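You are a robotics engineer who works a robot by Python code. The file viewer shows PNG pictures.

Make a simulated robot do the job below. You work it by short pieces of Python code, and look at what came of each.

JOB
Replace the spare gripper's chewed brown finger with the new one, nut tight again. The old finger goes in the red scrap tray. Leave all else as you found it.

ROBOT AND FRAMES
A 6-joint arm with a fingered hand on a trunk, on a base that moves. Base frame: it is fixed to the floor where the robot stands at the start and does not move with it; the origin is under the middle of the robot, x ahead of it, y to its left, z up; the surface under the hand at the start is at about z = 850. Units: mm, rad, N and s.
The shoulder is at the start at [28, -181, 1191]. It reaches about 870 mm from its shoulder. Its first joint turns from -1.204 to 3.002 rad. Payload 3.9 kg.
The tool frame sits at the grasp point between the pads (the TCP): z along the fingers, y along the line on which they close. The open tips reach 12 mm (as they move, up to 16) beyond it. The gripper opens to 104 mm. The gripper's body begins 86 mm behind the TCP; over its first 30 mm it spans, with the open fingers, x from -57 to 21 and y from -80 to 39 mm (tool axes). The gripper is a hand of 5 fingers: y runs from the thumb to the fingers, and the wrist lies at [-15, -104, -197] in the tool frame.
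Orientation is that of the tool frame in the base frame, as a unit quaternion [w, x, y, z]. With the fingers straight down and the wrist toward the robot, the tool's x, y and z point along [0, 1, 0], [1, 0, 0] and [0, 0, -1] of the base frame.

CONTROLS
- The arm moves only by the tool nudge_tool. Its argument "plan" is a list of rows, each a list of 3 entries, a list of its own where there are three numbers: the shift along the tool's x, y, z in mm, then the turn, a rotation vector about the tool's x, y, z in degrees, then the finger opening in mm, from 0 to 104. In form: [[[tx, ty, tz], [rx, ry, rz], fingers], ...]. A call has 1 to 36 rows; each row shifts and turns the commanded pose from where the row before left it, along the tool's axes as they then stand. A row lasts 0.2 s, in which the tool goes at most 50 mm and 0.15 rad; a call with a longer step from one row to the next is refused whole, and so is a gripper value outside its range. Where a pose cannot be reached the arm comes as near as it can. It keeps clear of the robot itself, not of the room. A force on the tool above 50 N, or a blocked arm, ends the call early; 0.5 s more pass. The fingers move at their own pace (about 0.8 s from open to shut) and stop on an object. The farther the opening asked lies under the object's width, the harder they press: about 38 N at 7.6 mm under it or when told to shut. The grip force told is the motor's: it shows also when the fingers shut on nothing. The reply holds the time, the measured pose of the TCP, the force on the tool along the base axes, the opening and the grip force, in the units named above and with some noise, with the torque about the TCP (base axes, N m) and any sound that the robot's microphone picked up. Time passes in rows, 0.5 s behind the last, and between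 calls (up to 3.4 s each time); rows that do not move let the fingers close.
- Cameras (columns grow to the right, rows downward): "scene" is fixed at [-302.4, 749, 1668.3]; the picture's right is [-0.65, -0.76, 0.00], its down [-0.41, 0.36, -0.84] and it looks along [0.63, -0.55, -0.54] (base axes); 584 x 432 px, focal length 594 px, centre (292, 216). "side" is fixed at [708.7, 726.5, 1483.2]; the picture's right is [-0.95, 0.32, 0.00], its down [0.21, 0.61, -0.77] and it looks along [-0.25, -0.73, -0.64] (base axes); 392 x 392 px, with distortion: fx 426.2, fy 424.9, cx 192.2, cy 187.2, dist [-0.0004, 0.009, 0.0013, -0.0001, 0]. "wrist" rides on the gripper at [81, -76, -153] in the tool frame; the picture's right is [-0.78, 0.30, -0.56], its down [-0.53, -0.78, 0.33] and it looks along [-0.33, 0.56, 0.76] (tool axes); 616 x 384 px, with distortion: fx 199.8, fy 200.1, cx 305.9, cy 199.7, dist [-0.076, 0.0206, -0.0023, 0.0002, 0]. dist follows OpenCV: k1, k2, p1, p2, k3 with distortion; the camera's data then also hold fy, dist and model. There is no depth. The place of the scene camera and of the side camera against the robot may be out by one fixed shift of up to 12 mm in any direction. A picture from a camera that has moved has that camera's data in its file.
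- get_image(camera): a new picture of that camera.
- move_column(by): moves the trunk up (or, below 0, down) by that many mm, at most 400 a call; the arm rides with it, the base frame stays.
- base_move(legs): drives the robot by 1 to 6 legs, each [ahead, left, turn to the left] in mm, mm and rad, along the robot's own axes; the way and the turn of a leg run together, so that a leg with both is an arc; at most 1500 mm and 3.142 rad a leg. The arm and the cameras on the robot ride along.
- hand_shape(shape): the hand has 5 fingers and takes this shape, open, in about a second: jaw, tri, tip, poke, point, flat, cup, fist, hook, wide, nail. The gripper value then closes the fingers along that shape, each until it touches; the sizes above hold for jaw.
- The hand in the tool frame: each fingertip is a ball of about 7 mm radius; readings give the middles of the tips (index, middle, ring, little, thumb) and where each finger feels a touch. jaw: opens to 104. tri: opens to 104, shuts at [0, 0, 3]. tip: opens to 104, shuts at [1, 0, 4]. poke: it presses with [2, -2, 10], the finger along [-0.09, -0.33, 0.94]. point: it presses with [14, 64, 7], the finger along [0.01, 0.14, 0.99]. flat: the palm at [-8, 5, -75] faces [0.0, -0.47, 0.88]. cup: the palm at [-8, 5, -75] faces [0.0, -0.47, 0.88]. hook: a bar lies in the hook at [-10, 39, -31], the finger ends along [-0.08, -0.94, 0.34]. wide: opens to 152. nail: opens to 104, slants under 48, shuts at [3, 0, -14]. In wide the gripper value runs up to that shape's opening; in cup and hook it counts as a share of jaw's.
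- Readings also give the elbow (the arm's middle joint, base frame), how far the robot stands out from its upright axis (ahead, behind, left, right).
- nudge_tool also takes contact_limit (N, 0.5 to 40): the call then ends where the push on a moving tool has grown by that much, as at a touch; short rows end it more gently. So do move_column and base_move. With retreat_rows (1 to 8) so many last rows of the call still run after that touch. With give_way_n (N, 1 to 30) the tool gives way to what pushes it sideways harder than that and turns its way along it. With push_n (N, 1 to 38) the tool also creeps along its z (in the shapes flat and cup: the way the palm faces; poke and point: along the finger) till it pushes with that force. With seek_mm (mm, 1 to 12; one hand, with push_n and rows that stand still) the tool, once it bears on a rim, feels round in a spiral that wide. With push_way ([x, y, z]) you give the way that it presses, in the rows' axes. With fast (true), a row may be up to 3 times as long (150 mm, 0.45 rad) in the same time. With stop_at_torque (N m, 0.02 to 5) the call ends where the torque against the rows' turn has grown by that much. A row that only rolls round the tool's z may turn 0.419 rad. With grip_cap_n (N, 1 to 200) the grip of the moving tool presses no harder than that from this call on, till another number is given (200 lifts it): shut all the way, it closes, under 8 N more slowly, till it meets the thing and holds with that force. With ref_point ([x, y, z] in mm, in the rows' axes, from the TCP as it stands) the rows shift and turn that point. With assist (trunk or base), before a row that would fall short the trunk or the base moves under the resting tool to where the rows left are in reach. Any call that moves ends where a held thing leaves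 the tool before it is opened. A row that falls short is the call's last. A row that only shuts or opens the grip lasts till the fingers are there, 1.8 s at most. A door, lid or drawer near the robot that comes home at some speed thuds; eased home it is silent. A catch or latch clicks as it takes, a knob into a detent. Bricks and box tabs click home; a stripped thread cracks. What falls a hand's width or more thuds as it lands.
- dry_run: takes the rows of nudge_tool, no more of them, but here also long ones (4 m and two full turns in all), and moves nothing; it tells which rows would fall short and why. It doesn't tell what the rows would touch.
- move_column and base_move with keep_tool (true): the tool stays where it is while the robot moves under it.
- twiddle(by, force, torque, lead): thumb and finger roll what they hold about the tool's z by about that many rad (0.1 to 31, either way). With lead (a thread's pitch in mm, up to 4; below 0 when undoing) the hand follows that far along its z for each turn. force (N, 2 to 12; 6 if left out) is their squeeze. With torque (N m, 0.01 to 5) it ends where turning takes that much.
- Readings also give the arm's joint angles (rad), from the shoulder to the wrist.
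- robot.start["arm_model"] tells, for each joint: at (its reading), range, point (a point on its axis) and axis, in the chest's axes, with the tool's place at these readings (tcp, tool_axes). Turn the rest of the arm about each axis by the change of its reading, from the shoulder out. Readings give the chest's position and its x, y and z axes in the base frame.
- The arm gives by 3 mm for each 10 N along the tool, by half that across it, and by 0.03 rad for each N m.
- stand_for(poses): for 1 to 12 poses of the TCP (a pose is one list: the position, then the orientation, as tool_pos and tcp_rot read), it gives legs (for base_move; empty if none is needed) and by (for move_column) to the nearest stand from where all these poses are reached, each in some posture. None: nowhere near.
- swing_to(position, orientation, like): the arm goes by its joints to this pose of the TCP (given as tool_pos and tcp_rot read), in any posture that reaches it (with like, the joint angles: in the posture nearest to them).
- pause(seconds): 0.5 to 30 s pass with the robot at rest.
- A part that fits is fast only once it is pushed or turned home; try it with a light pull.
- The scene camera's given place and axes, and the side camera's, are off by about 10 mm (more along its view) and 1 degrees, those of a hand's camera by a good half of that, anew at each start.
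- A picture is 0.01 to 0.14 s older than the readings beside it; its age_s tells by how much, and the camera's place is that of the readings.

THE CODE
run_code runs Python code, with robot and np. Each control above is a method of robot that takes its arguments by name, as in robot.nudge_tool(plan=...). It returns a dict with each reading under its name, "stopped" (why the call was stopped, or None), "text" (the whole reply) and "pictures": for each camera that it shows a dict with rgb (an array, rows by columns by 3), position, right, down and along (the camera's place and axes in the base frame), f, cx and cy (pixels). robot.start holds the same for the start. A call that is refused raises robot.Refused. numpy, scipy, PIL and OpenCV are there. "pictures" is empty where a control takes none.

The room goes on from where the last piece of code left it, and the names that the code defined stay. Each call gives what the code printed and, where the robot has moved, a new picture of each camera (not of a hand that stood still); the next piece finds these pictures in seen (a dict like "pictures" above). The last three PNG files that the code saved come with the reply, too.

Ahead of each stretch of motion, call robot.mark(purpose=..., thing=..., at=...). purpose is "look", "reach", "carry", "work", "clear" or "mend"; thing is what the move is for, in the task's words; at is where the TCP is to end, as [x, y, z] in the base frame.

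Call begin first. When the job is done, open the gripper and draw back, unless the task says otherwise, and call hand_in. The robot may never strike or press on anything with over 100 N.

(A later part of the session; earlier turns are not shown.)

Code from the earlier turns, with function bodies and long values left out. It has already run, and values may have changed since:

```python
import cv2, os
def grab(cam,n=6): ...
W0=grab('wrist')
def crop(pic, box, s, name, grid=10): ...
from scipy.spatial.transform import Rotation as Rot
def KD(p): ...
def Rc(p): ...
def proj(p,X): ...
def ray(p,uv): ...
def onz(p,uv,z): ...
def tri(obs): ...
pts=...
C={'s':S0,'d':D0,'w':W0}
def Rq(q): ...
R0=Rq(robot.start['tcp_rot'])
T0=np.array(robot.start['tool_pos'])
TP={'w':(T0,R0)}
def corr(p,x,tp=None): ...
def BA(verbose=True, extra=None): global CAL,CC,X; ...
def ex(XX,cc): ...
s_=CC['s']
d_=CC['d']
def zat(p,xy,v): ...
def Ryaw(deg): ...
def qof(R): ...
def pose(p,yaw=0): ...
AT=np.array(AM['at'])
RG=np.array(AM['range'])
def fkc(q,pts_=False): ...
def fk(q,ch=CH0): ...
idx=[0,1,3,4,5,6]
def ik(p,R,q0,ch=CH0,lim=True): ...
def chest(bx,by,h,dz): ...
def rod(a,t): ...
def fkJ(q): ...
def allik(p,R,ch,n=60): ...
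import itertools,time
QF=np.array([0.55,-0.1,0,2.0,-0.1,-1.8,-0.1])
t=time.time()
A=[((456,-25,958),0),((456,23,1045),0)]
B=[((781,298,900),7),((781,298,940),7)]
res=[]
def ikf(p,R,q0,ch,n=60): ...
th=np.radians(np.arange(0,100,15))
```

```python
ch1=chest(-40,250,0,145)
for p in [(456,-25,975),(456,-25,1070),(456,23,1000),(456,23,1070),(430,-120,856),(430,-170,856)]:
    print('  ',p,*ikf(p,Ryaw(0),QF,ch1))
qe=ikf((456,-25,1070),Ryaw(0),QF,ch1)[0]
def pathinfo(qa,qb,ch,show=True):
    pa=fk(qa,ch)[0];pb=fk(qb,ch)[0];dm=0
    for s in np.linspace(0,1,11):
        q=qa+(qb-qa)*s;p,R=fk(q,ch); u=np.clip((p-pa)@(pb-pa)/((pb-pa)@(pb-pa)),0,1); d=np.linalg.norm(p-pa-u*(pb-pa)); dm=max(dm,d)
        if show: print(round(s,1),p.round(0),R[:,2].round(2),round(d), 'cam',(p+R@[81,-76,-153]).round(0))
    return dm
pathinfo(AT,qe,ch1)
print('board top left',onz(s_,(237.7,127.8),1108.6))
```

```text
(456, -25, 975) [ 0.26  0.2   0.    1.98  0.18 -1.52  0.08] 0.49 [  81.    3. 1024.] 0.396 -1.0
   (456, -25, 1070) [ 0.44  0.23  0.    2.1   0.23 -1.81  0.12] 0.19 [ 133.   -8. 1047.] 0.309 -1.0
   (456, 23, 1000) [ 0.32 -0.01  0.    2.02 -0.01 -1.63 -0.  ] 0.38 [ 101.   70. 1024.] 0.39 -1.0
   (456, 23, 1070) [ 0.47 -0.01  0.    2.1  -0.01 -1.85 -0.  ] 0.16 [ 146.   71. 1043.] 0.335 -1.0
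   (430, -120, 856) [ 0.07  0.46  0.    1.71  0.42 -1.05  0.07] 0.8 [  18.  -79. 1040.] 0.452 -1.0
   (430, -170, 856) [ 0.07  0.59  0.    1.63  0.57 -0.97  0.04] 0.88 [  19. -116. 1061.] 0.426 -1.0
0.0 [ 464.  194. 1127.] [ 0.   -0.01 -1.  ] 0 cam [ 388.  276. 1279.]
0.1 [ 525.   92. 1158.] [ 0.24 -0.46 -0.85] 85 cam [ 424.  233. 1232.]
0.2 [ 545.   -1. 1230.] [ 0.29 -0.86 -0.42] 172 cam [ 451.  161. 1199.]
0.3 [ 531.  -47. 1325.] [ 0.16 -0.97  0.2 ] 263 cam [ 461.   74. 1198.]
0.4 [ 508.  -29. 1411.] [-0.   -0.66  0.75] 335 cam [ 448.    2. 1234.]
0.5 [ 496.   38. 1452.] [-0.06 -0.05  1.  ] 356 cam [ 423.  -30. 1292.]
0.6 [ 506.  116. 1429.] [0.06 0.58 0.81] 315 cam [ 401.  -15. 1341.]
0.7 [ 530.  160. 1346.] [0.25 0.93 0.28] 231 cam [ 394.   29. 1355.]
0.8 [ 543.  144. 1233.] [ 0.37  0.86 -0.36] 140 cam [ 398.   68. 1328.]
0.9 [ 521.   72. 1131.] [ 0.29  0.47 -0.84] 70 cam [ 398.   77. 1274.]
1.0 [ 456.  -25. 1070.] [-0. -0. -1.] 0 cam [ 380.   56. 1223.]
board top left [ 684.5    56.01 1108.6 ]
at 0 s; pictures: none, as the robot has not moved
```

```python
LOG=[]
def st(r,show=True):
    global last,TC,RC
    last=r; TC=np.array(r['tool_pos'],float); RC=Rq(r['tcp_rot']); LOG.append({k:v for k,v in r.items() if k!='pictures'})
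    if show: print(r['text']); 
    return r
robot.mark(purpose='reach',thing='nut on the brown finger',at=[456,-25,975])
r=st(robot.move_column(by=145))
if not r['stopped']:
    r=st(robot.base_move(legs=[[-40,250,0]]))
```

```text
time: 2.4
tool_pos: [504.1, -56.0, 1134.6]
tcp_rot: [0.01, 0.709, 0.705, 0.002]
ft_force: [-0.2, -0.3, -0.2]
ft_torque: [0.0, 0.01, -0.02]
width: 103.5
grip_force: 0.2
shape: jaw
fingertips: [[6.1, 58.1, 2.8], [-12.1, 58.8, 4.7], [-28.6, 58.7, 0.3], [-42.8, 56.6, -19.4], [0.3, -59.3, 1.7]]
joint angles: [0.572, -0.248, 0.0, 2.049, 2.862, 1.939, 3.012]
elbow: [209.8, -101.2, 1081.3]
trunk travel left (down, up): [-442.0, 15.0]
robot x, y, heading: [-0.5, 0.5, 0.0]
stands out: [579.0, 284.0, 284.0, 284.0]
chest position: [-28.0, -2.4, 1336.2]
chest axes: [[1.0, 0.0, -0.0025], [0.0, 1.0, 0.0013], [0.0025, -0.0013, 1.0]]
time: 4.9
tool_pos: [462.9, 200.1, 1136.4]
tcp_rot: [0.013, 0.708, 0.707, 0.003]
ft_force: [-0.1, -0.8, -0.2]
ft_torque: [-0.01, 0.01, -0.01]
width: 103.5
grip_force: 0.1
shape: jaw
fingertips: [[6.1, 58.1, 2.8], [-12.1, 58.8, 4.7], [-28.6, 58.7, 0.3], [-42.8, 56.6, -19.4], [0.3, -59.3, 1.7]]
joint angles: [0.571, -0.255, 0.0, 2.054, 2.855, 1.936, 3.005]
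elbow: [170.4, 155.0, 1080.4]
the upper arm leant on something, up to 12 N
trunk travel left (down, up): [-439.0, 18.0]
robot x, y, heading: [-40.0, 252.4, 0.001]
stands out: [578.0, 301.0, 290.0, 287.0]
chest position: [-69.2, 253.1, 1335.2]
chest axes: [[1.0, 0.0029, -0.0022], [-0.0029, 1.0, 0.0004], [0.0022, -0.0004, 1.0]]
at 5 s; pictures: scene, wrist, side
```

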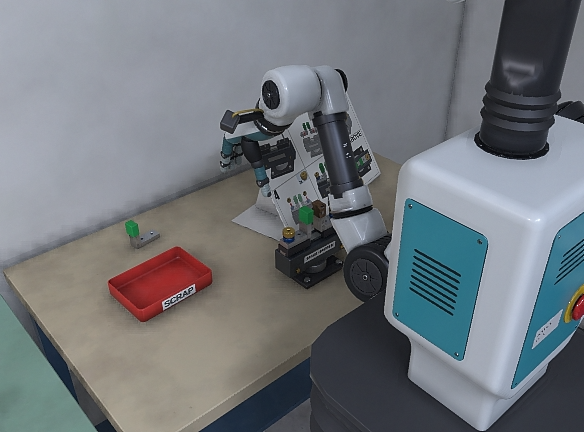

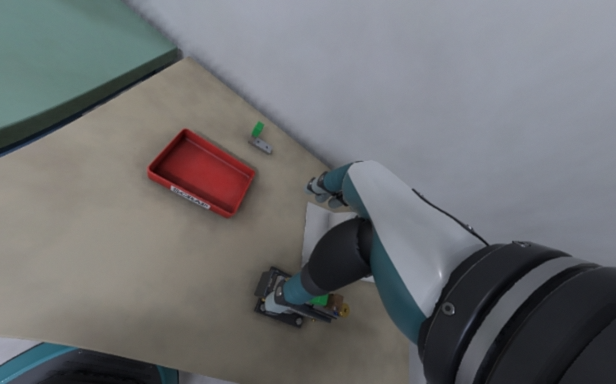

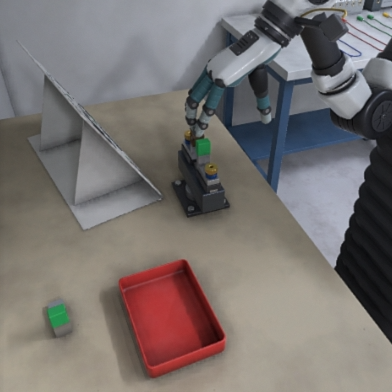

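```python
def wgrab(name,n=5):
    p=grab('wrist',n); C[name]=p; TP[name]=(TC.copy(),RC.copy()); CC[name]=corr(p,CAL[12:18],TP[name]); return CC[name]
w1=wgrab('w1')
print(w1['position'],C['w1']['position'],RC.T@(C['w1']['position']-TC), R0.T@(W0['position']-T0))
crop(w1,(135,105,285,230),8,'a.png'); crop(w1,(240,190,380,335),7,'b.png')
print('green',[onz(w1,uv,z).round(0) for z in (750,850) for uv in [(183,52),(0,128),(0,147)]])
print('base',[onz(w1,uv,z).round(0) for z in (200,300) for uv in [(0,372),(45,344),(100,350),(160,366),(178,372)]])
def chr_(r): return (np.array(r['chest position'],float),np.array(r['chest axes'],float).T)
CH1=chr_(last); print(fk(np.array(last['joint angles']),CH1)[0],TC)
def chest1(bx,by,h,dz=0):
    Rz=Rot.from_euler('z',h,degrees=True).as_matrix()
    return (Rz@np.array([-29.,0,1335.2+dz])+np.array([bx,by,0]),Rz)
def eclear(e,bx,by,h):
    v=Rot.from_euler('z',-h,degrees=True).apply(e-np.array([bx,by,0])); d=np.maximum([v[0]-88,abs(v[1])-77],0); return round(float(np.hypot(*d)-80))
for s in [(-40,252,0),(-40,300,0),(-80,300,0),(-100,252,0),(-80,252,12),(-100,252,15),(-120,252,25),(-60,280,8),(0,300,0),(-40,252,10)]:
    print(s)
    for p in [(456,-25,958),(456,23,997),(456,23,1070),(430,-120,856)]:
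        o=ikf(p,Ryaw(0),QF,chest1(*s)); print('  ',p,*o[:4],'clear',eclear(o[2],*s))
```

```text
[ 382.21  282.55 1287.08] [ 382.3  283.  1286.1] [  80.65  -77.3  -152.64] [  80.62  -77.23 -152.46]
green [array([1010.,  643.,  750.]), array([525., 663., 750.]), array([495., 637., 750.]), array([893., 576., 850.]), array([498., 592., 850.]), array([474., 571., 850.])]
base [array([ 74., 496., 200.]), array([135., 467., 200.]), array([144., 328., 200.]), array([139., 119., 200.]), array([134.,  45., 200.]), array([102., 476., 300.]), array([157., 450., 300.]), array([166., 324., 300.]), array([161., 134., 300.]), array([157.,  67., 300.])]
[ 461.18  202.26 1137.71] [ 462.9  200.1 1136.4]
(-40, 252, 0)
   (456, -25, 958) [ 0.23  0.19  0.    1.87  0.17 -1.45  0.06] 0.56 [  72.   10. 1027.] 0.439 clear 87
   (456, 23, 997) [ 0.3   0.01  0.    1.94  0.01 -1.6   0.  ] 0.41 [  95.   69. 1029.] 0.418 clear 36
   (456, 23, 1070) [ 0.44  0.01  0.    2.02  0.01 -1.82  0.01] 0.19 [ 138.   68. 1050.] 0.363 clear 60
   (430, -120, 856) [ 0.07  0.44  0.    1.64  0.42 -1.05  0.03] 0.84 [  20.  -69. 1040.] 0.459 clear 164
(-40, 300, 0)
   (456, -25, 958) [ 0.21  0.36  0.    1.84  0.33 -1.39  0.1 ] 0.61 [  64.    3. 1040.] 0.43 clear 141
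   (456, 23, 997) [ 0.28  0.2   0.    1.94  0.19 -1.57  0.07] 0.44 [  88.   53. 1033.] 0.404 clear 95
   (456, 23, 1070) [ 0.42  0.23  0.    2.02  0.23 -1.78  0.1 ] 0.22 [ 127.   45. 1054.] 0.342 clear 115
   (430, -120, 856) [ 0.08  0.55  0.    1.55  0.56 -0.99 -0.01] 0.96 [  22.  -55. 1059.] 0.43 clear 198
(-80, 300, 0)
   (456, -25, 958) [ 0.34  0.3   0.    1.68  0.3  -1.37  0.03] 0.64 [  64.   21. 1049.] 0.484 clear 130
   (456, 23, 997) [ 0.39  0.17  0.    1.77  0.17 -1.52  0.03] 0.49 [  82.   64. 1047.] 0.464 clear 95
   (456, 23, 1070) [ 0.52  0.18  0.    1.86  0.19 -1.72  0.05] 0.28 [ 116.   59. 1069.] 0.413 clear 116
   (430, -120, 856) [ 0.24  0.48  0.    1.39  0.53 -1.01 -0.1 ] 0.89 [  28.  -34. 1059.] 0.432 clear 178
(-100, 252, 0)
   (456, -25, 958) [ 0.41  0.15  0.    1.62  0.15 -1.38  0.01] 0.55 [  66.   24. 1048.] 0.51 clear 90
   (456, 23, 997) [ 0.45  0.01  0.    1.7   0.01 -1.51  0.  ] 0.41 [  82.   69. 1052.] 0.497 clear 62
   (456, 23, 1070) [ 0.58  0.01  0.    1.77  0.01 -1.7   0.  ] 0.3 [ 115.   69. 1075.] 0.46 clear 85
   (430, -120, 856) [ 0.29  0.36  0.    1.39  0.39 -1.05 -0.07] 0.76 [  26.  -44. 1048.] 0.465 clear 142
(-80, 252, 12)
   (456, -25, 958) [ 0.09  0.54  0.    1.89  0.35 -1.33  0.37] 0.62 [  57.  -77. 1057.] 0.382 clear 193
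   (456, 23, 997) [ 0.2   0.37  0.    1.97  0.22 -1.53  0.32] 0.47 [  81.  -22. 1041.] 0.37 clear 145
   (456, 23, 1070) [ 0.33  0.43  0.    2.06  0.29 -1.75  0.35] 0.26 [ 119.  -29. 1062.] 0.301 clear 164
   (430, -120, 856) [-0.11  0.71  0.    1.63  0.51 -0.89  0.32] 0.88 [  13. -132. 1083.] 0.402 clear 238
(-100, 252, 15)
   (456, -25, 958) [ 0.08  0.62  0.    1.85  0.39 -1.29  0.43] 0.66 [  55.  -92. 1070.] 0.375 clear 215
   (456, 23, 997) [ 0.19  0.47  0.    1.94  0.27 -1.49  0.39] 0.51 [  78.  -41. 1052.] 0.366 clear 172
   (456, 23, 1070) [ 0.31  0.53  0.    2.03  0.35 -1.69  0.42] 0.31 [ 112.  -51. 1075.] 0.294 clear 193
   (430, -120, 856) [-0.12  0.76  0.    1.59  0.54 -0.85  0.37] 0.92 [  14. -139. 1094.] 0.379 clear 250
(-120, 252, 25)
   (456, -25, 958) [-0.32  1.11  0.    1.9   0.53 -0.97  0.93] 0.61 [  74. -183. 1187.] 0.17 clear 319
   (456, 23, 997) [-0.12  0.95  0.    2.01  0.49 -1.26  0.83] 0.51 [  85. -148. 1142.] 0.205 clear 292
   (456, 23, 1070) [-0.24  1.4   0.    2.12  0.74 -1.13  1.14] -9 [ 130. -195. 1329.] 0.104 clear 354
   (430, -120, 856) [-0.47  1.04  0.    1.59  0.52 -0.58  0.81] 0.68 [  41. -187. 1174.] 0.234 clear 309
(-60, 280, 8)
   (456, -25, 958) [ 0.1   0.53  0.    1.9   0.38 -1.33  0.3 ] 0.62 [  55.  -56. 1056.] 0.383 clear 192
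   (456, 23, 997) [ 0.2   0.37  0.    1.99  0.25 -1.53  0.26] 0.47 [  80.   -4. 1040.] 0.365 clear 144
   (456, 23, 1070) [ 0.33  0.43  0.    2.08  0.33 -1.74  0.3 ] 0.26 [ 118.  -15. 1061.] 0.295 clear 165
   (430, -120, 856) [-0.08  0.7   0.    1.61  0.57 -0.89  0.21] 0.9 [  14. -106. 1081.] 0.398 clear 236
(0, 300, 0)
   (456, -25, 958) [ 0.07  0.44  0.    1.99  0.37 -1.39  0.18] 0.52 [  61.  -20. 1040.] 0.369 clear 163
   (456, 23, 997) [ 0.16  0.25  0.    2.09  0.22 -1.6   0.12] 0.41 [  91.   38. 1025.] 0.341 clear 105
   (456, 23, 1070) [ 0.31  0.29  0.    2.18  0.28 -1.82  0.17] 0.18 [ 134.   26. 1043.] 0.272 clear 122
   (430, -120, 856) [-0.08  0.64  0.    1.69  0.58 -0.94  0.09] 0.82 [  17.  -77. 1069.] 0.415 clear 220
(-40, 252, 10)
   (456, -25, 958) [ 0.    0.53  0.    2.01  0.33 -1.35  0.39] 0.5 [  60.  -84. 1052.] 0.342 clear 191
   (456, 23, 997) [ 0.13  0.34  0.    2.09  0.19 -1.57  0.31] 0.42 [  87.  -19. 1030.] 0.329 clear 132
   (456, 23, 1070) [ 0.27  0.39  0.    2.19  0.27 -1.8   0.35] 0.21 [ 131.  -29. 1049.] 0.256 clear 152
   (430, -120, 856) [-0.22  0.73  0.    1.74  0.48 -0.87  0.38] 0.77 [  14. -145. 1089.] 0.406 clear 243
at 5 s; pictures: a.png, b.png
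```

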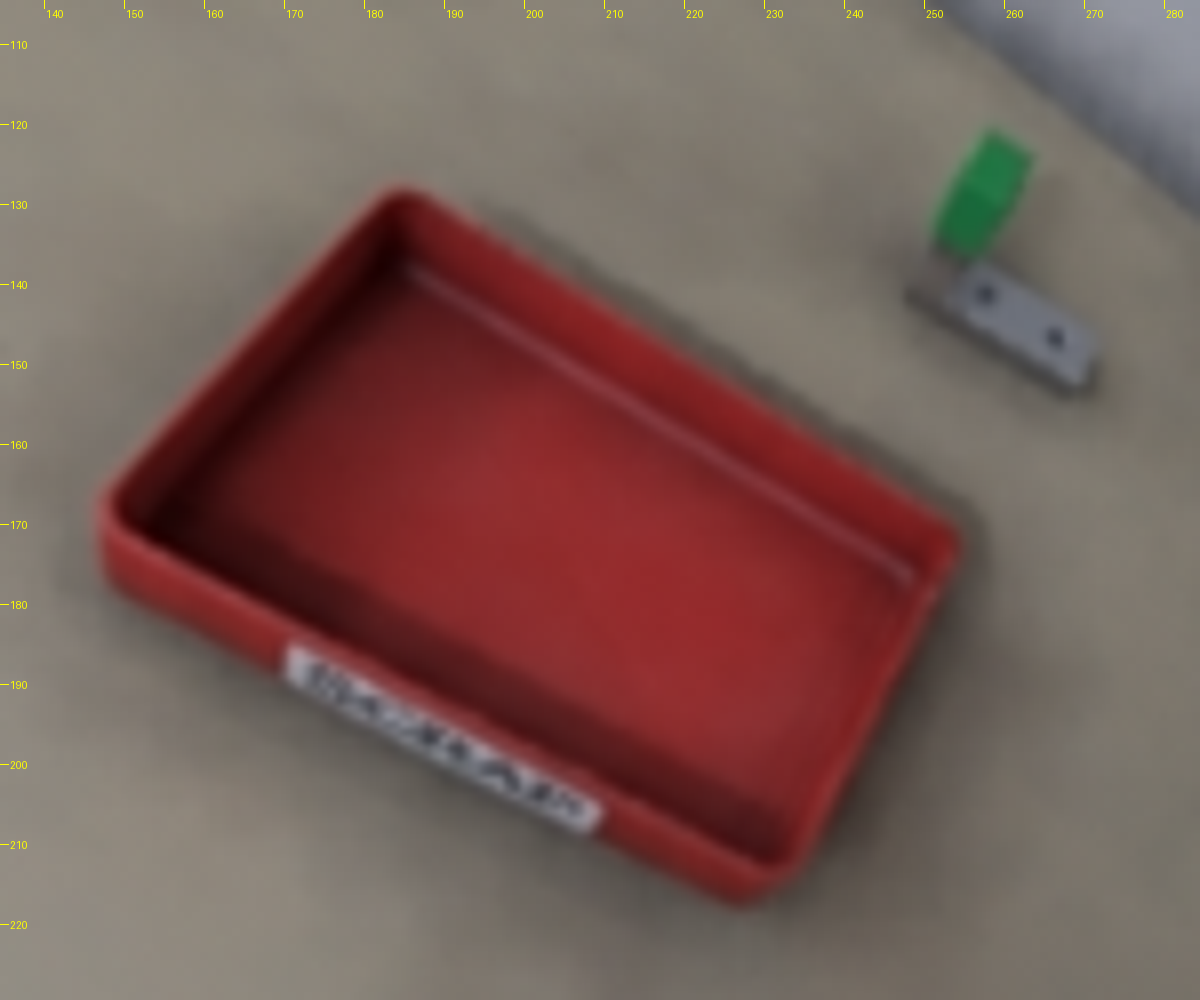

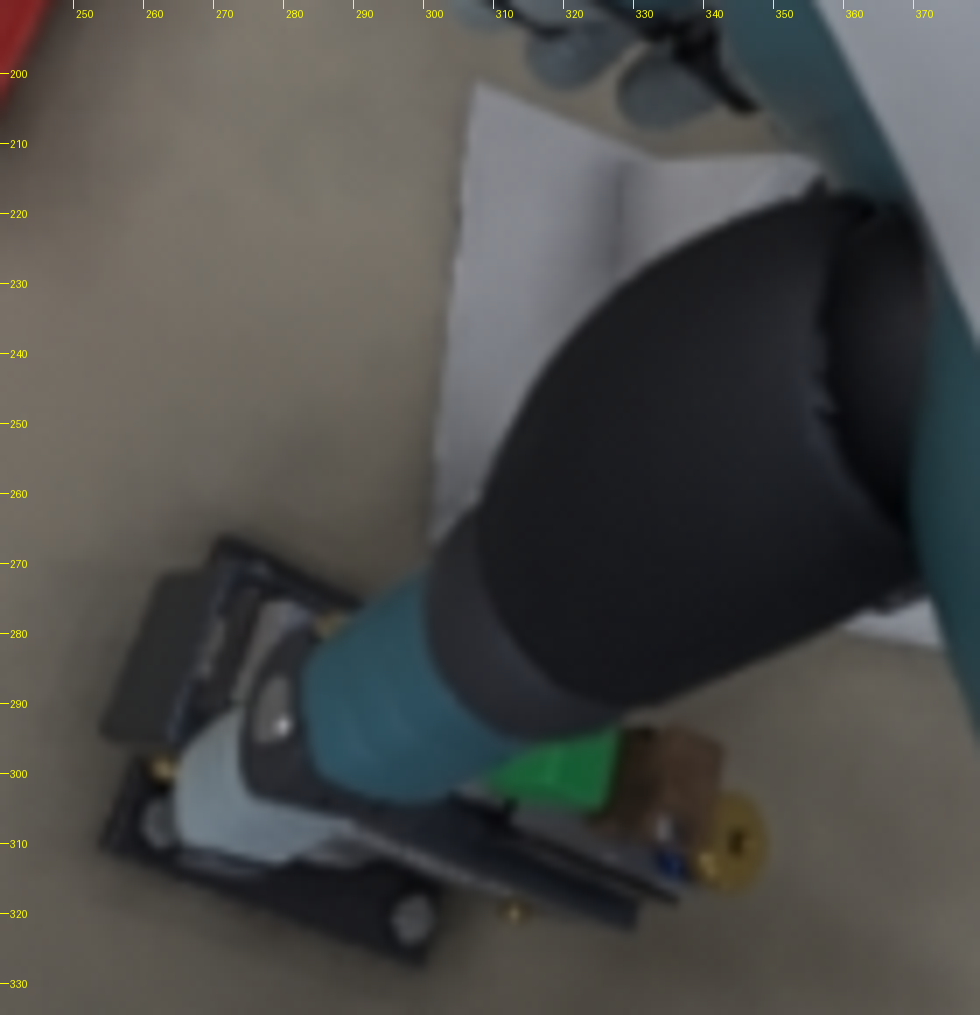

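```python
for k,uv in {'hole1':(257.7,141.1),'hole2':(266.4,146.7),'newTop':(260.5,123.7),'nutR':(344.9,309.9),'boltFR':(298.5,320.8),'boardBackL':(307.8,201.2),'trayA':(254,171.3),'trayB':(231.5,214),'trayC':(148,167.3),'trayD':(184.8,128),'bodyFR':(330.3,322)}.items(): pts[k]['w1']=uv
BA(extra=ex)
qa=np.array(last['joint angles'])
sA=(-40,252.4,8)
qe=ikf((456,-25,1075),Ryaw(0),QF,chest1(*sA))[0]; print(qe)
qm=np.array([0.72,0.05,0,1.95,1.6,0.15,1.65])
for a,b,s in [(qa,qm,(-40,252.4,0)),(qm,qe,sA)]:
    pathinfo(a,b,chest1(*s))
    print([eclear(chest1(*s)[1]@fkJ(a+(b-a)*u)[3][2]+chest1(*s)[0],*s) for u in np.linspace(0,1,11)])
print(np.linalg.svd(fkJ(qm)[2])[1])
```

```text
[-2.43  0.88  5.11] [ 0.5   0.26 -0.05]
[ 0.79 10.87 -2.66] [-0.61  0.04 -0.13]
[-1.4   0.23 -2.61] [-0.3  -0.44  0.19]
nutR [456.39 -27.   978.7 ] {'s': [-0.2, -0.2], 'd': [-0.0, -0.1], 'w': [-0.1, 0.2], 'w1': [0.1, -0.3]}
nutL [455.69 105.49 978.8 ] {'s': [0.1, 0.1], 'd': [-0.2, 0.2], 'w': [-0.0, 0.0]}
boltFL [418.29  86.59 863.36] {'s': [0.2, 0.0], 'w': [-0.0, -0.1]}
boltFR [418.71  -7.27 863.37] {'s': [-0.2, 0.1], 'w': [0.0, 0.1], 'w1': [0.3, 0.1]}
greenTop [ 455.15   57.61 1009.38] {'s': [0.3, 0.1], 'd': [0.2, 0.1], 'w': [0.1, -0.2]}
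plateFL [406.79  98.07 856.7 ] {'s': [-0.2, 0.4], 'w': [0.0, -0.1], 'd': [0.0, -0.5]}
bodyFL [432.06 122.3  924.74] {'s': [0.2, -0.5], 'w': [0.0, -0.0], 'd': [0.2, 0.5]}
bodyFR [432.58 -43.95 924.77] {'s': [0.1, -0.0], 'w': [0.0, -0.2], 'w1': [-0.2, 0.2]}
hole1 [788.2  276.95 858.89] {'s': [0.1, 0.1], 'w': [-0.0, -0.2], 'w1': [0.2, -0.0]}
hole2 [791.98 248.8  858.93] {'s': [0.0, 0.4], 'w': [0.1, -0.1], 'w1': [0.4, -0.2]}
newTop [784.07 297.28 914.79] {'s': [-0.1, -0.4], 'd': [-0.1, -0.0], 'w1': [-1.1, 1.1]}
newEnd [779.28 233.52 859.52] {'s': [0.3, -0.1], 'w': [-0.1, -0.1], 'd': [-0.1, 0.1]}
boardBackL [720.75  65.59 850.78] {'s': [-0.4, -0.1], 'd': [-0.0, -0.1], 'w': [0.0, 0.2], 'w1': [-0.4, 0.3]}
boardFrontL [538.13  19.98 850.57] {'d': [0.0, -0.5], 'w': [-0.2, -0.3]}
boardTopR [ 778.63 -350.16 1113.09] {'s': [0.1, 0.0], 'w': [-0.0, -0.2]}
trayA [678.04 244.12 882.38] {'s': [0.3, 0.0], 'd': [0.0, 0.2], 'w': [0.1, -0.2], 'w1': [0.3, 0.1]}
trayB [555.23 237.7  881.92] {'s': [-0.1, 0.1], 'd': [0.2, 0.0], 'w': [-0.0, 0.1], 'w1': [0.7, -0.2]}
trayC [546.74 408.94 881.75] {'s': [-1.1, -0.1], 'd': [0.0, -0.2], 'w1': [0.3, 1.5]}
trayD [667.47 417.21 882.37] {'s': [0.4, -0.4], 'd': [0.1, 0.3], 'w1': [-0.1, 0.0]}
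[ 0.23  0.6   0.    2.16  0.47 -1.69  0.43]
0.0 [ 462.  200. 1139.] [ 0.03 -0.02 -1.  ] 0 cam [ 382.  284. 1289.]
0.1 [ 501.  150. 1157.] [ 0.17 -0.23 -0.96] 52 cam [ 403.  265. 1272.]
0.2 [ 530.   98. 1186.] [ 0.28 -0.46 -0.85] 95 cam [ 425.  239. 1257.]
0.3 [ 548.   48. 1226.] [ 0.33 -0.67 -0.66] 126 cam [ 445.  205. 1246.]
0.4 [ 555.    5. 1274.] [ 0.32 -0.85 -0.42] 144 cam [ 462.  166. 1241.]
0.5 [ 552.  -28. 1327.] [ 0.26 -0.96 -0.13] 146 cam [ 474.  123. 1243.]
0.6 [ 542.  -47. 1383.] [ 0.16 -0.97  0.17] 134 cam [ 481.   78. 1255.]
0.7 [ 528.  -51. 1436.] [ 0.05 -0.89  0.46] 111 cam [ 481.   36. 1275.]
0.8 [ 514.  -40. 1483.] [-0.06 -0.71  0.7 ] 78 cam [ 474.    0. 1303.]
0.9 [ 502.  -18. 1520.] [-0.14 -0.45  0.88] 39 cam [ 463.  -27. 1336.]
1.0 [ 496.   13. 1545.] [-0.18 -0.14  0.97] 0 cam [ 449.  -43. 1371.]
[41, 48, 56, 63, 71, 79, 88, 96, 104, 113, 121]
0.0 [ 524.   90. 1545.] [-0.16 -0.16  0.97] 0 cam [ 485.   28. 1371.]
0.1 [ 520.  123. 1532.] [-0.16  0.17  0.97] 35 cam [ 467.   16. 1385.]
0.2 [ 521.  155. 1502.] [-0.11  0.49  0.86] 73 cam [ 450.   16. 1396.]
0.3 [ 528.  181. 1457.] [-0.02  0.75  0.66] 110 cam [ 437.   26. 1400.]
0.4 [ 536.  196. 1400.] [0.08 0.92 0.37] 140 cam [ 427.   41. 1396.]
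0.5 [ 542.  195. 1334.] [0.17 0.98 0.05] 158 cam [ 421.   58. 1382.]
0.6 [ 543.  177. 1265.] [ 0.23  0.93 -0.28] 160 cam [ 416.   72. 1358.]
0.7 [ 536.  142. 1200.] [ 0.25  0.78 -0.58] 144 cam [ 412.   80. 1328.]
0.8 [ 520.   94. 1144.] [ 0.21  0.55 -0.81] 111 cam [ 405.   80. 1293.]
0.9 [ 493.   36. 1101.] [ 0.13  0.28 -0.95] 62 cam [ 395.   72. 1259.]
1.0 [ 456.  -25. 1075.] [-0. -0. -1.] 0 cam [ 380.   56. 1228.]
[121, 123, 127, 133, 140, 149, 159, 171, 184, 197, 211]
[3.95 1.86 1.48 1.16 0.72 0.06]
at 5 s; pictures: none, as the robot has not moved
```

```python
qm=np.array([0.68,0.08,0,1.95,1.5,0.1,1.6])
pm,Rm=fk(qm,CH1)
r=st(robot.swing_to(position=pm.tolist(),orientation=qof(Rm).tolist(),like=qm.tolist()))
```

```text
time: 8.5
tool_pos: [502.1, 17.8, 1526.1]
tcp_rot: [-0.658, -0.05, 0.051, 0.75]
ft_force: [0.2, 0.0, -0.4]
ft_torque: [-0.01, -0.01, 0.0]
width: 103.6
grip_force: 0.1
shape: jaw
fingertips: [[6.1, 58.1, 2.8], [-12.1, 58.8, 4.7], [-28.6, 58.7, 0.3], [-42.8, 56.6, -19.4], [0.3, -59.3, 1.7]]
joint angles: [0.679, 0.068, 0.0, 1.953, 1.497, 0.094, 1.593]
elbow: [201.6, 46.4, 1092.6]
trunk travel left (down, up): [-439.0, 18.0]
robot x, y, heading: [-40.0, 252.3, 0.001]
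stands out: [625.0, 301.0, 290.0, 287.0]
chest position: [-68.8, 249.3, 1336.5]
chest axes: [[1.0, 0.0028, -0.0027], [-0.0028, 1.0, 0.0021], [0.0027, -0.002, 1.0]]
at 8 s; pictures: scene, wrist, side
```

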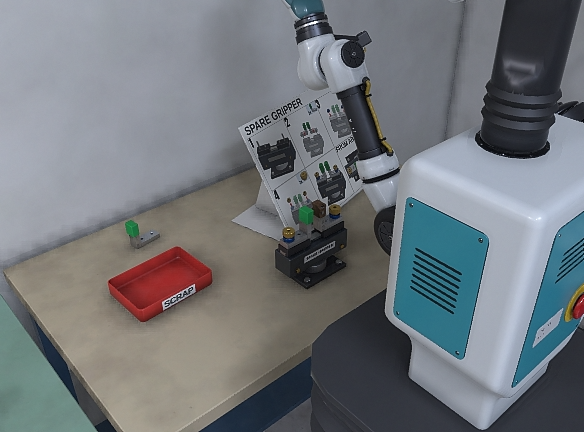

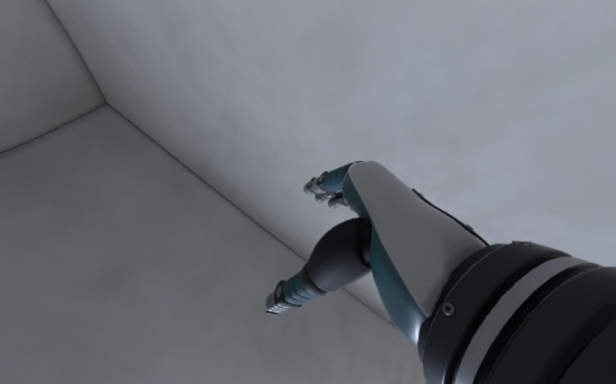

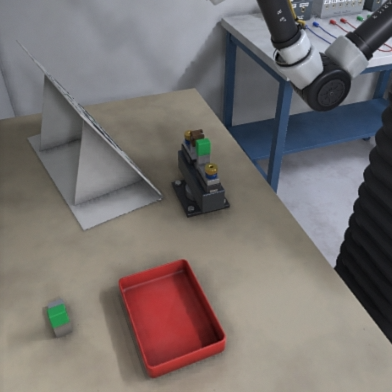

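```python
S1=grab('scene'); D1=grab('side')
crop(S1,(280,125,380,235),10,'a.png')
r=st(robot.base_move(legs=[[0,0,float(np.radians(8))]]),False); print(r['stopped'],r['robot x, y, heading'],r['stands out'])
qe=ikf((456,-26,1065),Ryaw(0),QF,chr_(r))[0]; print(qe)
r=st(robot.swing_to(position=[456,-26,1065],orientation=qof(Ryaw(0)).tolist(),like=qe.tolist()))
r=st(robot.hand_shape(shape='tip'))
```

```text
None [-41.5, 250.4, 0.142] [624.0, 291.0, 284.0, 285.0]
[ 0.21  0.6   0.    2.16  0.45 -1.67  0.43]
time: 13.7
tool_pos: [455.4, -25.3, 1065.8]
tcp_rot: [0.001, 0.707, 0.707, 0.001]
ft_force: [-0.1, 0.2, 0.5]
ft_torque: [0.01, -0.02, 0.02]
width: 103.6
grip_force: 0.1
shape: jaw
fingertips: [[6.1, 58.1, 2.8], [-12.1, 58.8, 4.7], [-28.6, 58.7, 0.3], [-42.8, 56.6, -19.4], [0.3, -59.3, 1.7]]
joint angles: [0.22, 0.581, 0.0, 2.166, 0.443, -1.682, 0.417]
elbow: [107.9, -93.2, 1075.2]
trunk travel left (down, up): [-439.0, 18.0]
robot x, y, heading: [-41.5, 250.4, 0.142]
stands out: [528.0, 291.0, 284.0, 440.0]
chest position: [-67.5, 244.9, 1335.6]
chest axes: [[0.9901, 0.1407, -0.0019], [-0.1407, 0.9901, 0.0029], [0.0023, -0.0026, 1.0]]
time: 14.6
tool_pos: [455.0, -25.6, 1065.6]
tcp_rot: [0.0, 0.707, 0.707, 0.0]
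ft_force: [0.8, 0.4, 0.5]
ft_torque: [-0.01, 0.0, 0.02]
width: 103.6
grip_force: 0.1
shape: tip
fingertips: [[0.6, 57.4, 3.3], [-8.6, -2.9, -45.8], [-24.7, -7.3, -53.4], [-36.2, -9.1, -57.1], [0.3, -59.3, 1.7]]
joint angles: [0.218, 0.583, 0.0, 2.166, 0.445, -1.682, 0.419]
elbow: [107.9, -93.2, 1075.2]
trunk travel left (down, up): [-439.0, 18.0]
robot x, y, heading: [-41.5, 250.4, 0.142]
stands out: [520.0, 291.0, 284.0, 441.0]
chest position: [-67.6, 244.7, 1335.6]
chest axes: [[0.9901, 0.1407, -0.0018], [-0.1407, 0.99, 0.0031], [0.0022, -0.0028, 1.0]]
at 15 s; pictures: scene, wrist, side, a.png
```

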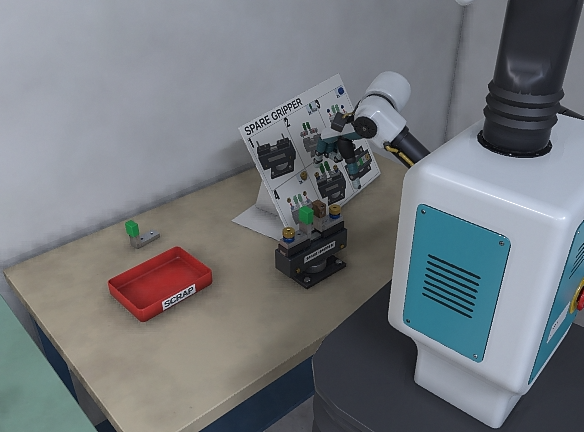

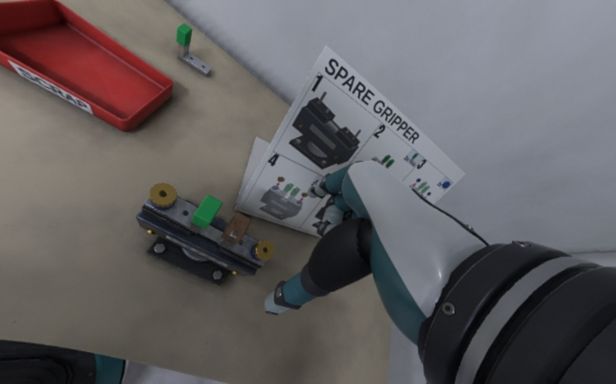

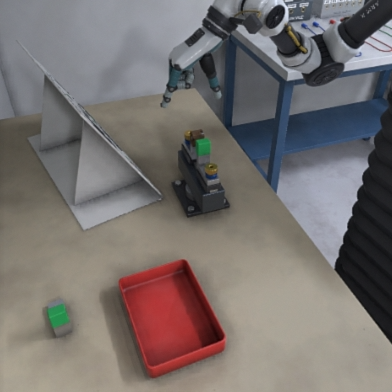

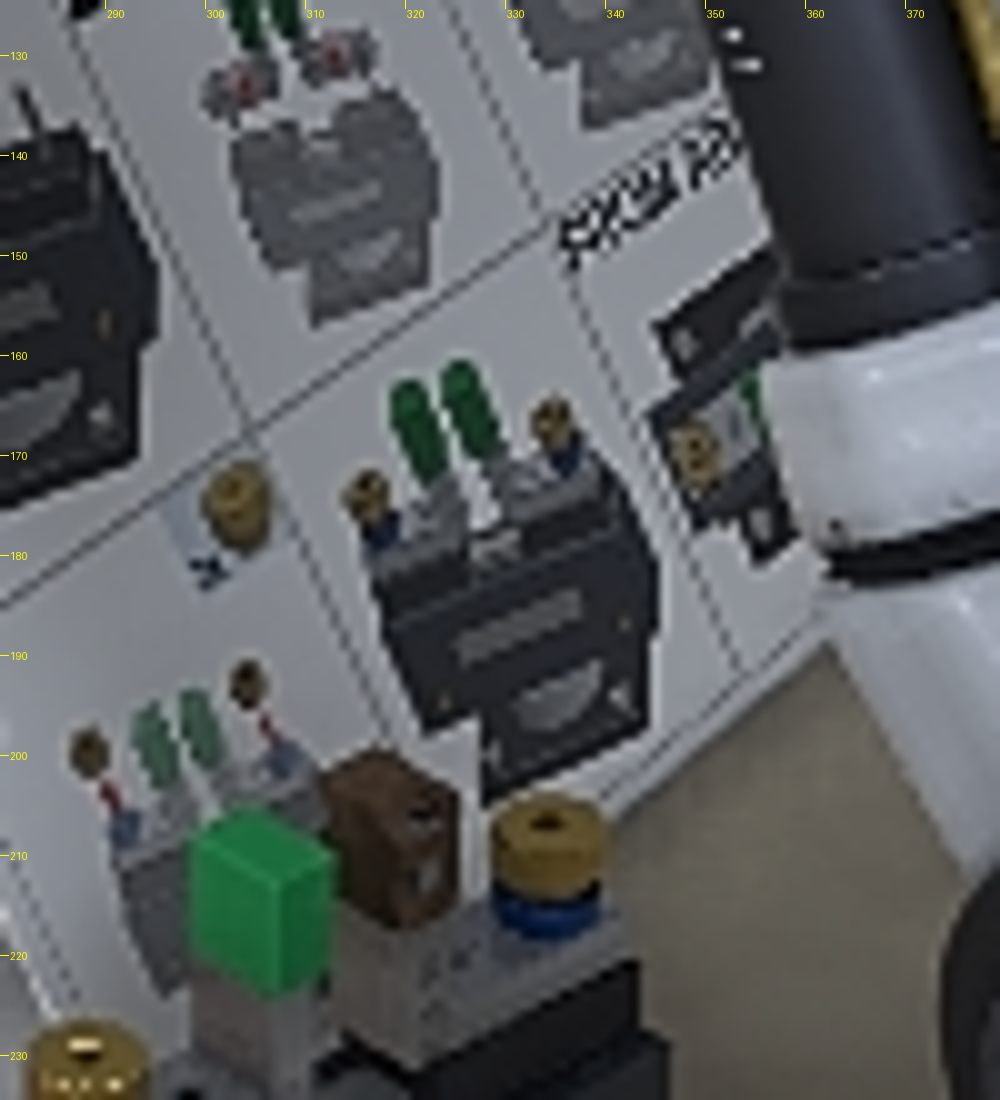

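```python
w2=wgrab('w2')
def overlay(pic,box,s,name,P=None,grid=10,circles=(),lines=()):
    from PIL import ImageDraw
    im=crop(pic,box,s,None,grid); d=ImageDraw.Draw(im)
    def px(Xs): return (proj(pic,Xs)-np.array(box[:2])+0.5)*s
    if P is not None:
        for u in px(P): d.line([(u[0]-5,u[1]),(u[0]+5,u[1])],fill=(255,0,0)); d.line([(u[0],u[1]-5),(u[0],u[1]+5)],fill=(255,0,0))
    for c,rad in circles:
        t=np.linspace(0,2*np.pi,60); u=px(np.array(c)+rad*np.c_[np.cos(t),np.sin(t),0*t]); d.line([tuple(a) for a in u],fill=(0,255,255))
    for L in lines:
        d.line([tuple(a) for a in px(L)],fill=(255,0,255))
    if name: im.save(name)
    return im
overlay(w2,(130,175,280,290),8,'a.png',list(X.values()))
overlay(w2,(150,15,270,145),8,'b.png',list(X.values()))
```

```text
at 15 s; pictures: a.png, b.png
```

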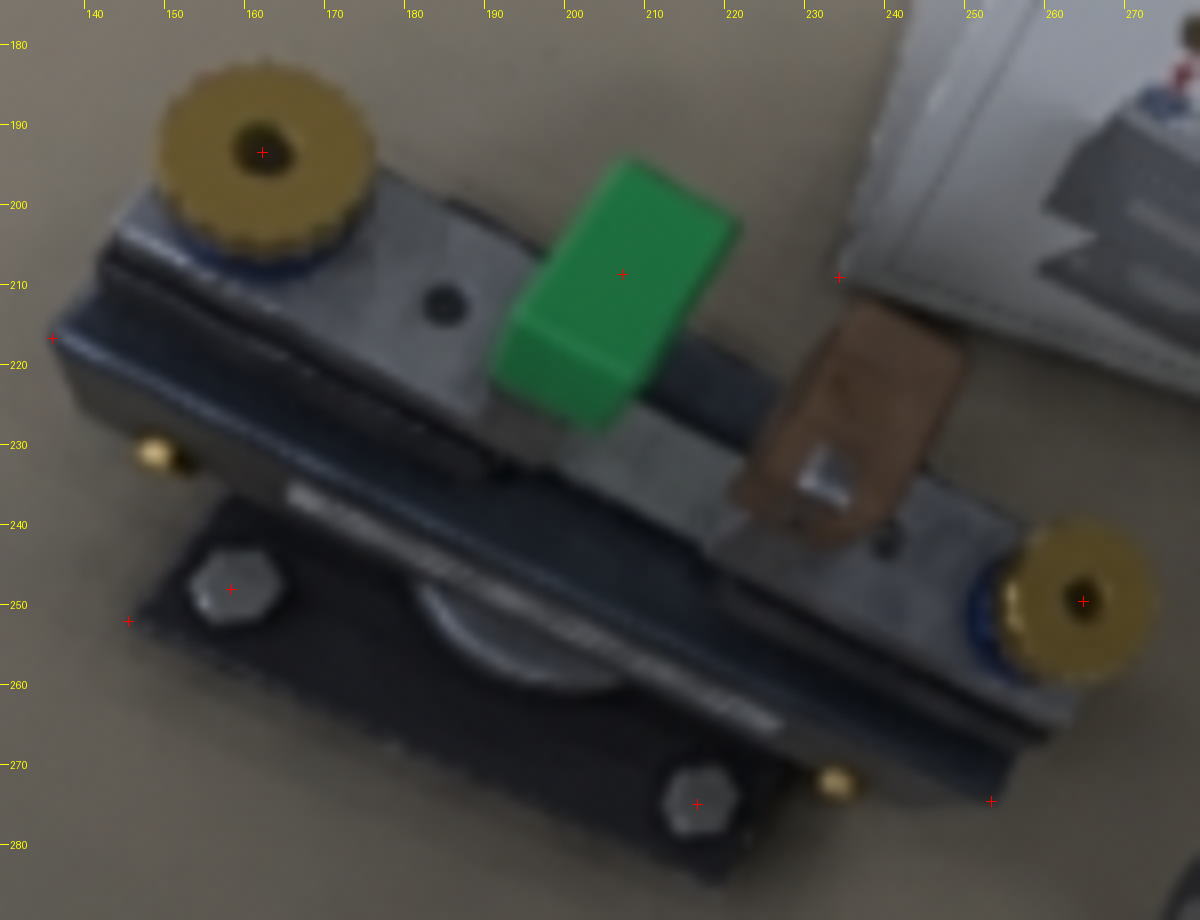

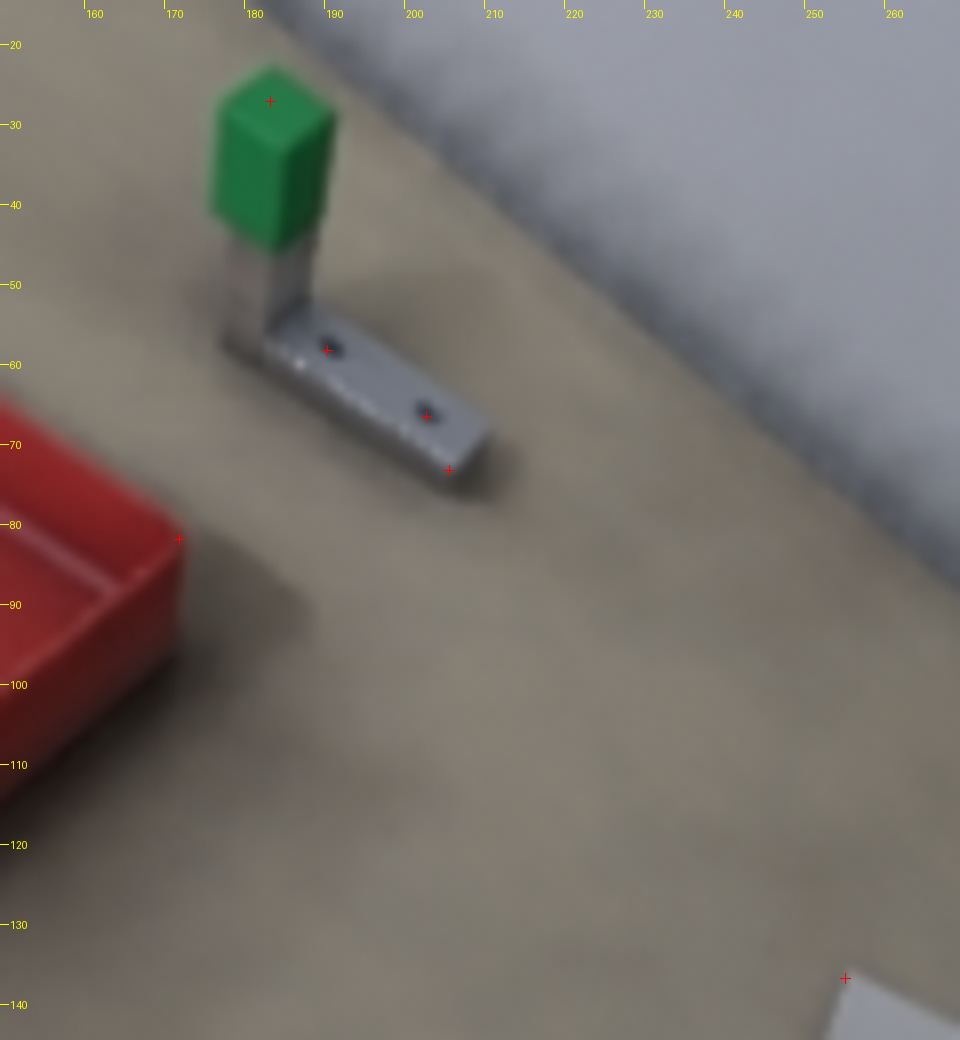

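```python
for k,uv in {'nutL':(162.4,193.2),'nutR':(264.8,249.5),'boltFL':(159,247.7),'boltFR':(217,274.6),'greenTop':(207.6,207.7),'bodyFL':(136.5,216),'hole1':(190.9,57.8),'hole2':(202.8,66.1),'newTop':(184,27.7),'newEnd':(205.8,72.8),'boardBackL':(255.3,135.4)}.items(): pts[k]['w2']=uv
pts['pinL']={'w2':(185,212.7),'s':(298.6,233.3)}; pts['pinR']={'w2':(240.3,241.8),'w':(212.4,259.8)}
BA(verbose=False,extra=ex)
print({k:X[k].round(1).tolist() for k in ['nutR','nutL','pinL','pinR','greenTop','hole1','hole2','newTop']})
from scipy.interpolate import splprep,splev,PchipInterpolator
CMD=[np.array([456,-26,1065.]),Ryaw(0),104.]
def plan(way,R=None,op=None,step=30,n=None,oprange=(0,1),rrange=(0,1),ease=True,hold=0,round_=25):
    """way: list of base-frame points; corners are rounded. Returns rows and the end pose."""
    p0,Ra,o0=CMD; R=Ra if R is None else R; op=o0 if op is None else op
    W=[p0]+[np.array(w,float) for w in way]; Q=[W[0]]
    for i in range(1,len(W)-1):
        a,b,c=W[i-1],W[i],W[i+1]; la=np.linalg.norm(b-a); lc=np.linalg.norm(c-b)
        A_=b+(a-b)/la*min(round_,la/2); C_=b+(c-b)/lc*min(round_,lc/2)
        for t in np.linspace(0,1,12): Q.append((1-t)**2*A_+2*t*(1-t)*b+t*t*C_)
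    Q.append(W[-1]); Q=np.array(Q); L=np.r_[0,np.cumsum(np.linalg.norm(np.diff(Q,axis=0),axis=1)+1e-9)]
    rv=Rot.from_matrix(Ra.T@R).as_rotvec(); k=1.5 if ease else 1
    if n is None: n=max(1,int(np.ceil(max(k*L[-1]/step,k*np.linalg.norm(rv)/(rrange[1]-rrange[0])/0.12))))
    rows=[];pp,Rp=p0,Ra
    for i in range(1,n+1):
        u=i/n; s=3*u*u-2*u**3 if ease else u
        p=np.array([np.interp(s*L[-1],L,Q[:,j]) for j in range(3)])
        Rn=Ra@Rot.from_rotvec(rv*np.clip((s-rrange[0])/(rrange[1]-rrange[0]),0,1)).as_matrix()
        o=op if oprange is None else o0+(op-o0)*np.clip((s-oprange[0])/(oprange[1]-oprange[0]),0,1)
        rows.append([(Rp.T@(p-pp)).round(3).tolist(),np.degrees(Rot.from_matrix(Rp.T@Rn).as_rotvec()).round(3).tolist(),round(float(o),2)]); pp,Rp=p,Rn
    rows+=[[[0,0,0],[0,0,0],float(op)]]*hold
    return rows,[W[-1],R,float(op)]
def short(r):
    e=np.degrees(Rot.from_matrix(RC@Ryaw(0).T).as_rotvec())
    print('t',r['time'],'stop:',r['stopped'],'| pos',TC,'rot',e,'F',r['ft_force'],'T',r['ft_torque'],'w',r['width'],'g',r['grip_force'],'tips',r['fingertips'][0],r['fingertips'][4])
    known=('time','tool_pos','tcp_rot','ft_force:','ft_torque:','width','grip_force','shape','fingertips','joint angles','elbow','trunk','robot x','stands out','chest')
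    for l in r['text'].split('\n'):
        if not l.startswith(known): print('   >',l)
def go(way,R=None,op=None,kw={},**k):
    global CMD
    rows,end=plan(way,R,op,**k)
    r=st(robot.nudge_tool(plan=rows,**kw),False); short(r)
    if r['stopped'] or 'push_n' in kw or 'give_way_n' in kw: CMD=[TC.copy(),RC.copy(),end[2]]
    else: CMD=end
    return r
N=X['nutR'].copy()
r=go([[N[0],N[1],995]],op=42,oprange=(0,0.6))
w3=wgrab('w3')
tips=np.array(last['fingertips'])[[0,4]]@RC.T+TC
overlay(w3,(220,190,340,300),9,'a.png',list(tips)+[N],circles=[(N,12.2)])
```

```text
[-1.66 -0.14  6.06] [0.39 0.45 0.06]
[ 0.13 10.92 -3.36] [-0.61  0.23 -0.02]
[-1.23  0.18 -3.09] [-0.03 -0.52  0.08]
{'nutR': [455.6, -26.9, 979.2], 'nutL': [454.7, 105.4, 979.3], 'pinL': [454.4, 77.3, 957.8], 'pinR': [455.7, 1.4, 957.1], 'greenTop': [454.5, 57.7, 1009.9], 'hole1': [786.3, 277.1, 857.9], 'hole2': [789.9, 249.1, 857.9], 'newTop': [782.6, 296.9, 913.1]}
t 16.0 stop: None | pos [455.9 -25.6 995.2] rot [ 0.   -0.16  0.  ] F [-0.1, -0.8, 0.0] T [0.0, 0.0, 0.0] w 42.9 g 0.1 tips [1.2, 26.5, 3.8] [0.4, -29.4, 3.6]
   > joints allow a turn about the tool's z of: [1.571, -1.745]
at 16 s; pictures: scene, wrist, side, a.png
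```

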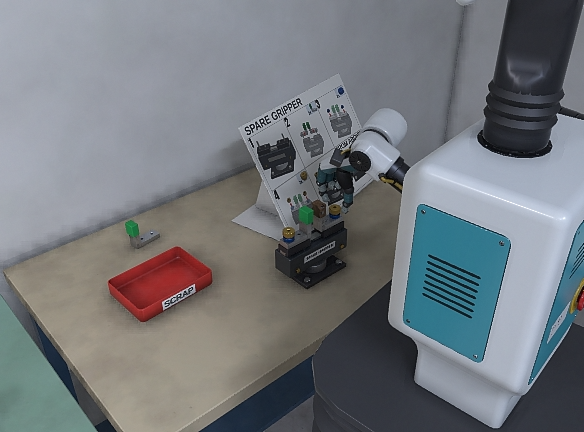

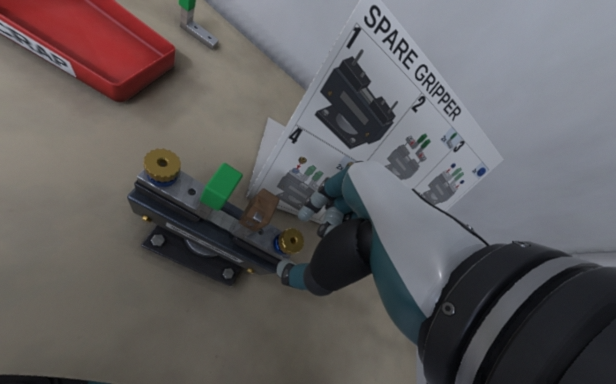

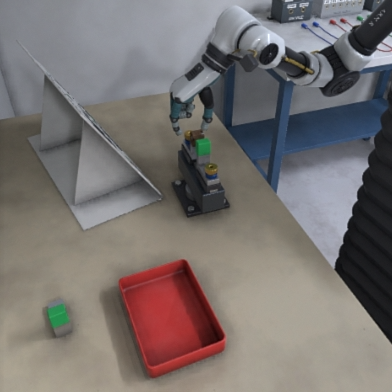

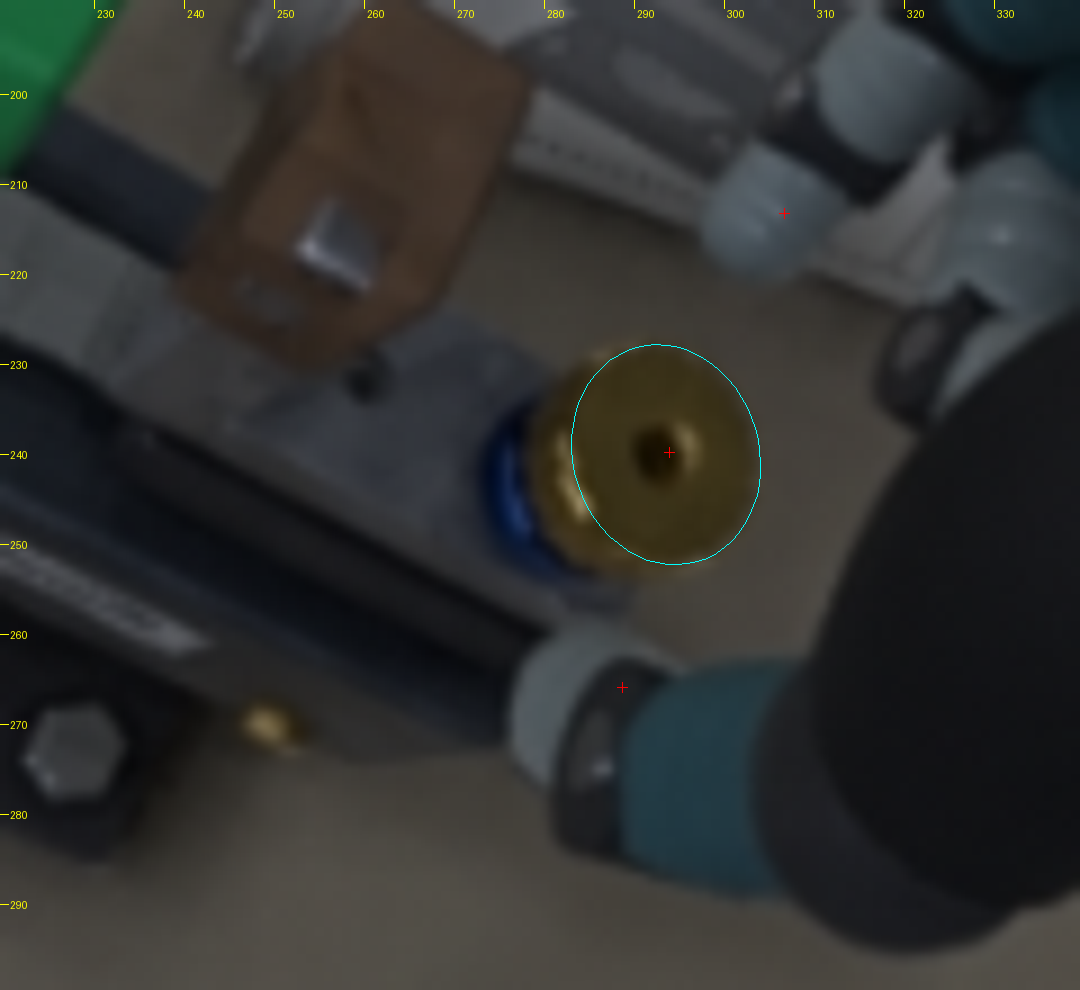

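```python
def off(): return TC-CMD[0]
tgt=np.array([N[0]+1.0,N[1]-0.8,976.0])
r=go([tgt-off()],op=36,step=12,kw=dict(contact_limit=6))
w4=wgrab('w4',3)
r=go([CMD[0]],op=0,oprange=None,n=1,hold=3,kw=dict(grip_cap_n=6))
w5=wgrab('w5',3)
tips=np.array(last['fingertips'])[[0,4]]@RC.T+TC; print(tips)
overlay(w5,(240,190,340,290),10,'a.png',list(tips)+[N],circles=[(N,12.2)])
crop(grab('side',3),(160,105,225,165),14,'b.png'); crop(grab('scene',3),(305,180,365,235),14,'c.png')
```

```text
t 17.2 stop: None | pos [457.2 -28.4 975.4] rot [0. 0. 0.] F [0.6, 0.3, -0.9] T [0.0, -0.03, 0.01] w 35.1 g 0.1 tips [-0.3, 24.0, 4.8] [0.4, -26.3, 3.4]
   > joints allow a turn about the tool's z of: [1.571, -1.745]
t 19.5 stop: None | pos [457.4 -28.6 975.5] rot [ 0.   -0.16  0.  ] F [0.6, 0.9, 1.4] T [-0.01, 0.0, -0.03] w 20.2 g 3.0 tips [0.1, 17.7, 4.5] [0.3, -19.6, 3.1]
   > mean force: [0.51, -0.02, 0.16]
   > touch: [[0.7, 13.8, 4.2], -, -, -, [1.1, -12.1, 2.7]]
   > joints allow a turn about the tool's z of: [1.571, -1.745]
[[475.11 -28.5  971.05]
 [437.81 -28.3  972.34]]
at 20 s; pictures: scene, wrist, side, a.png, b.png, c.png
```

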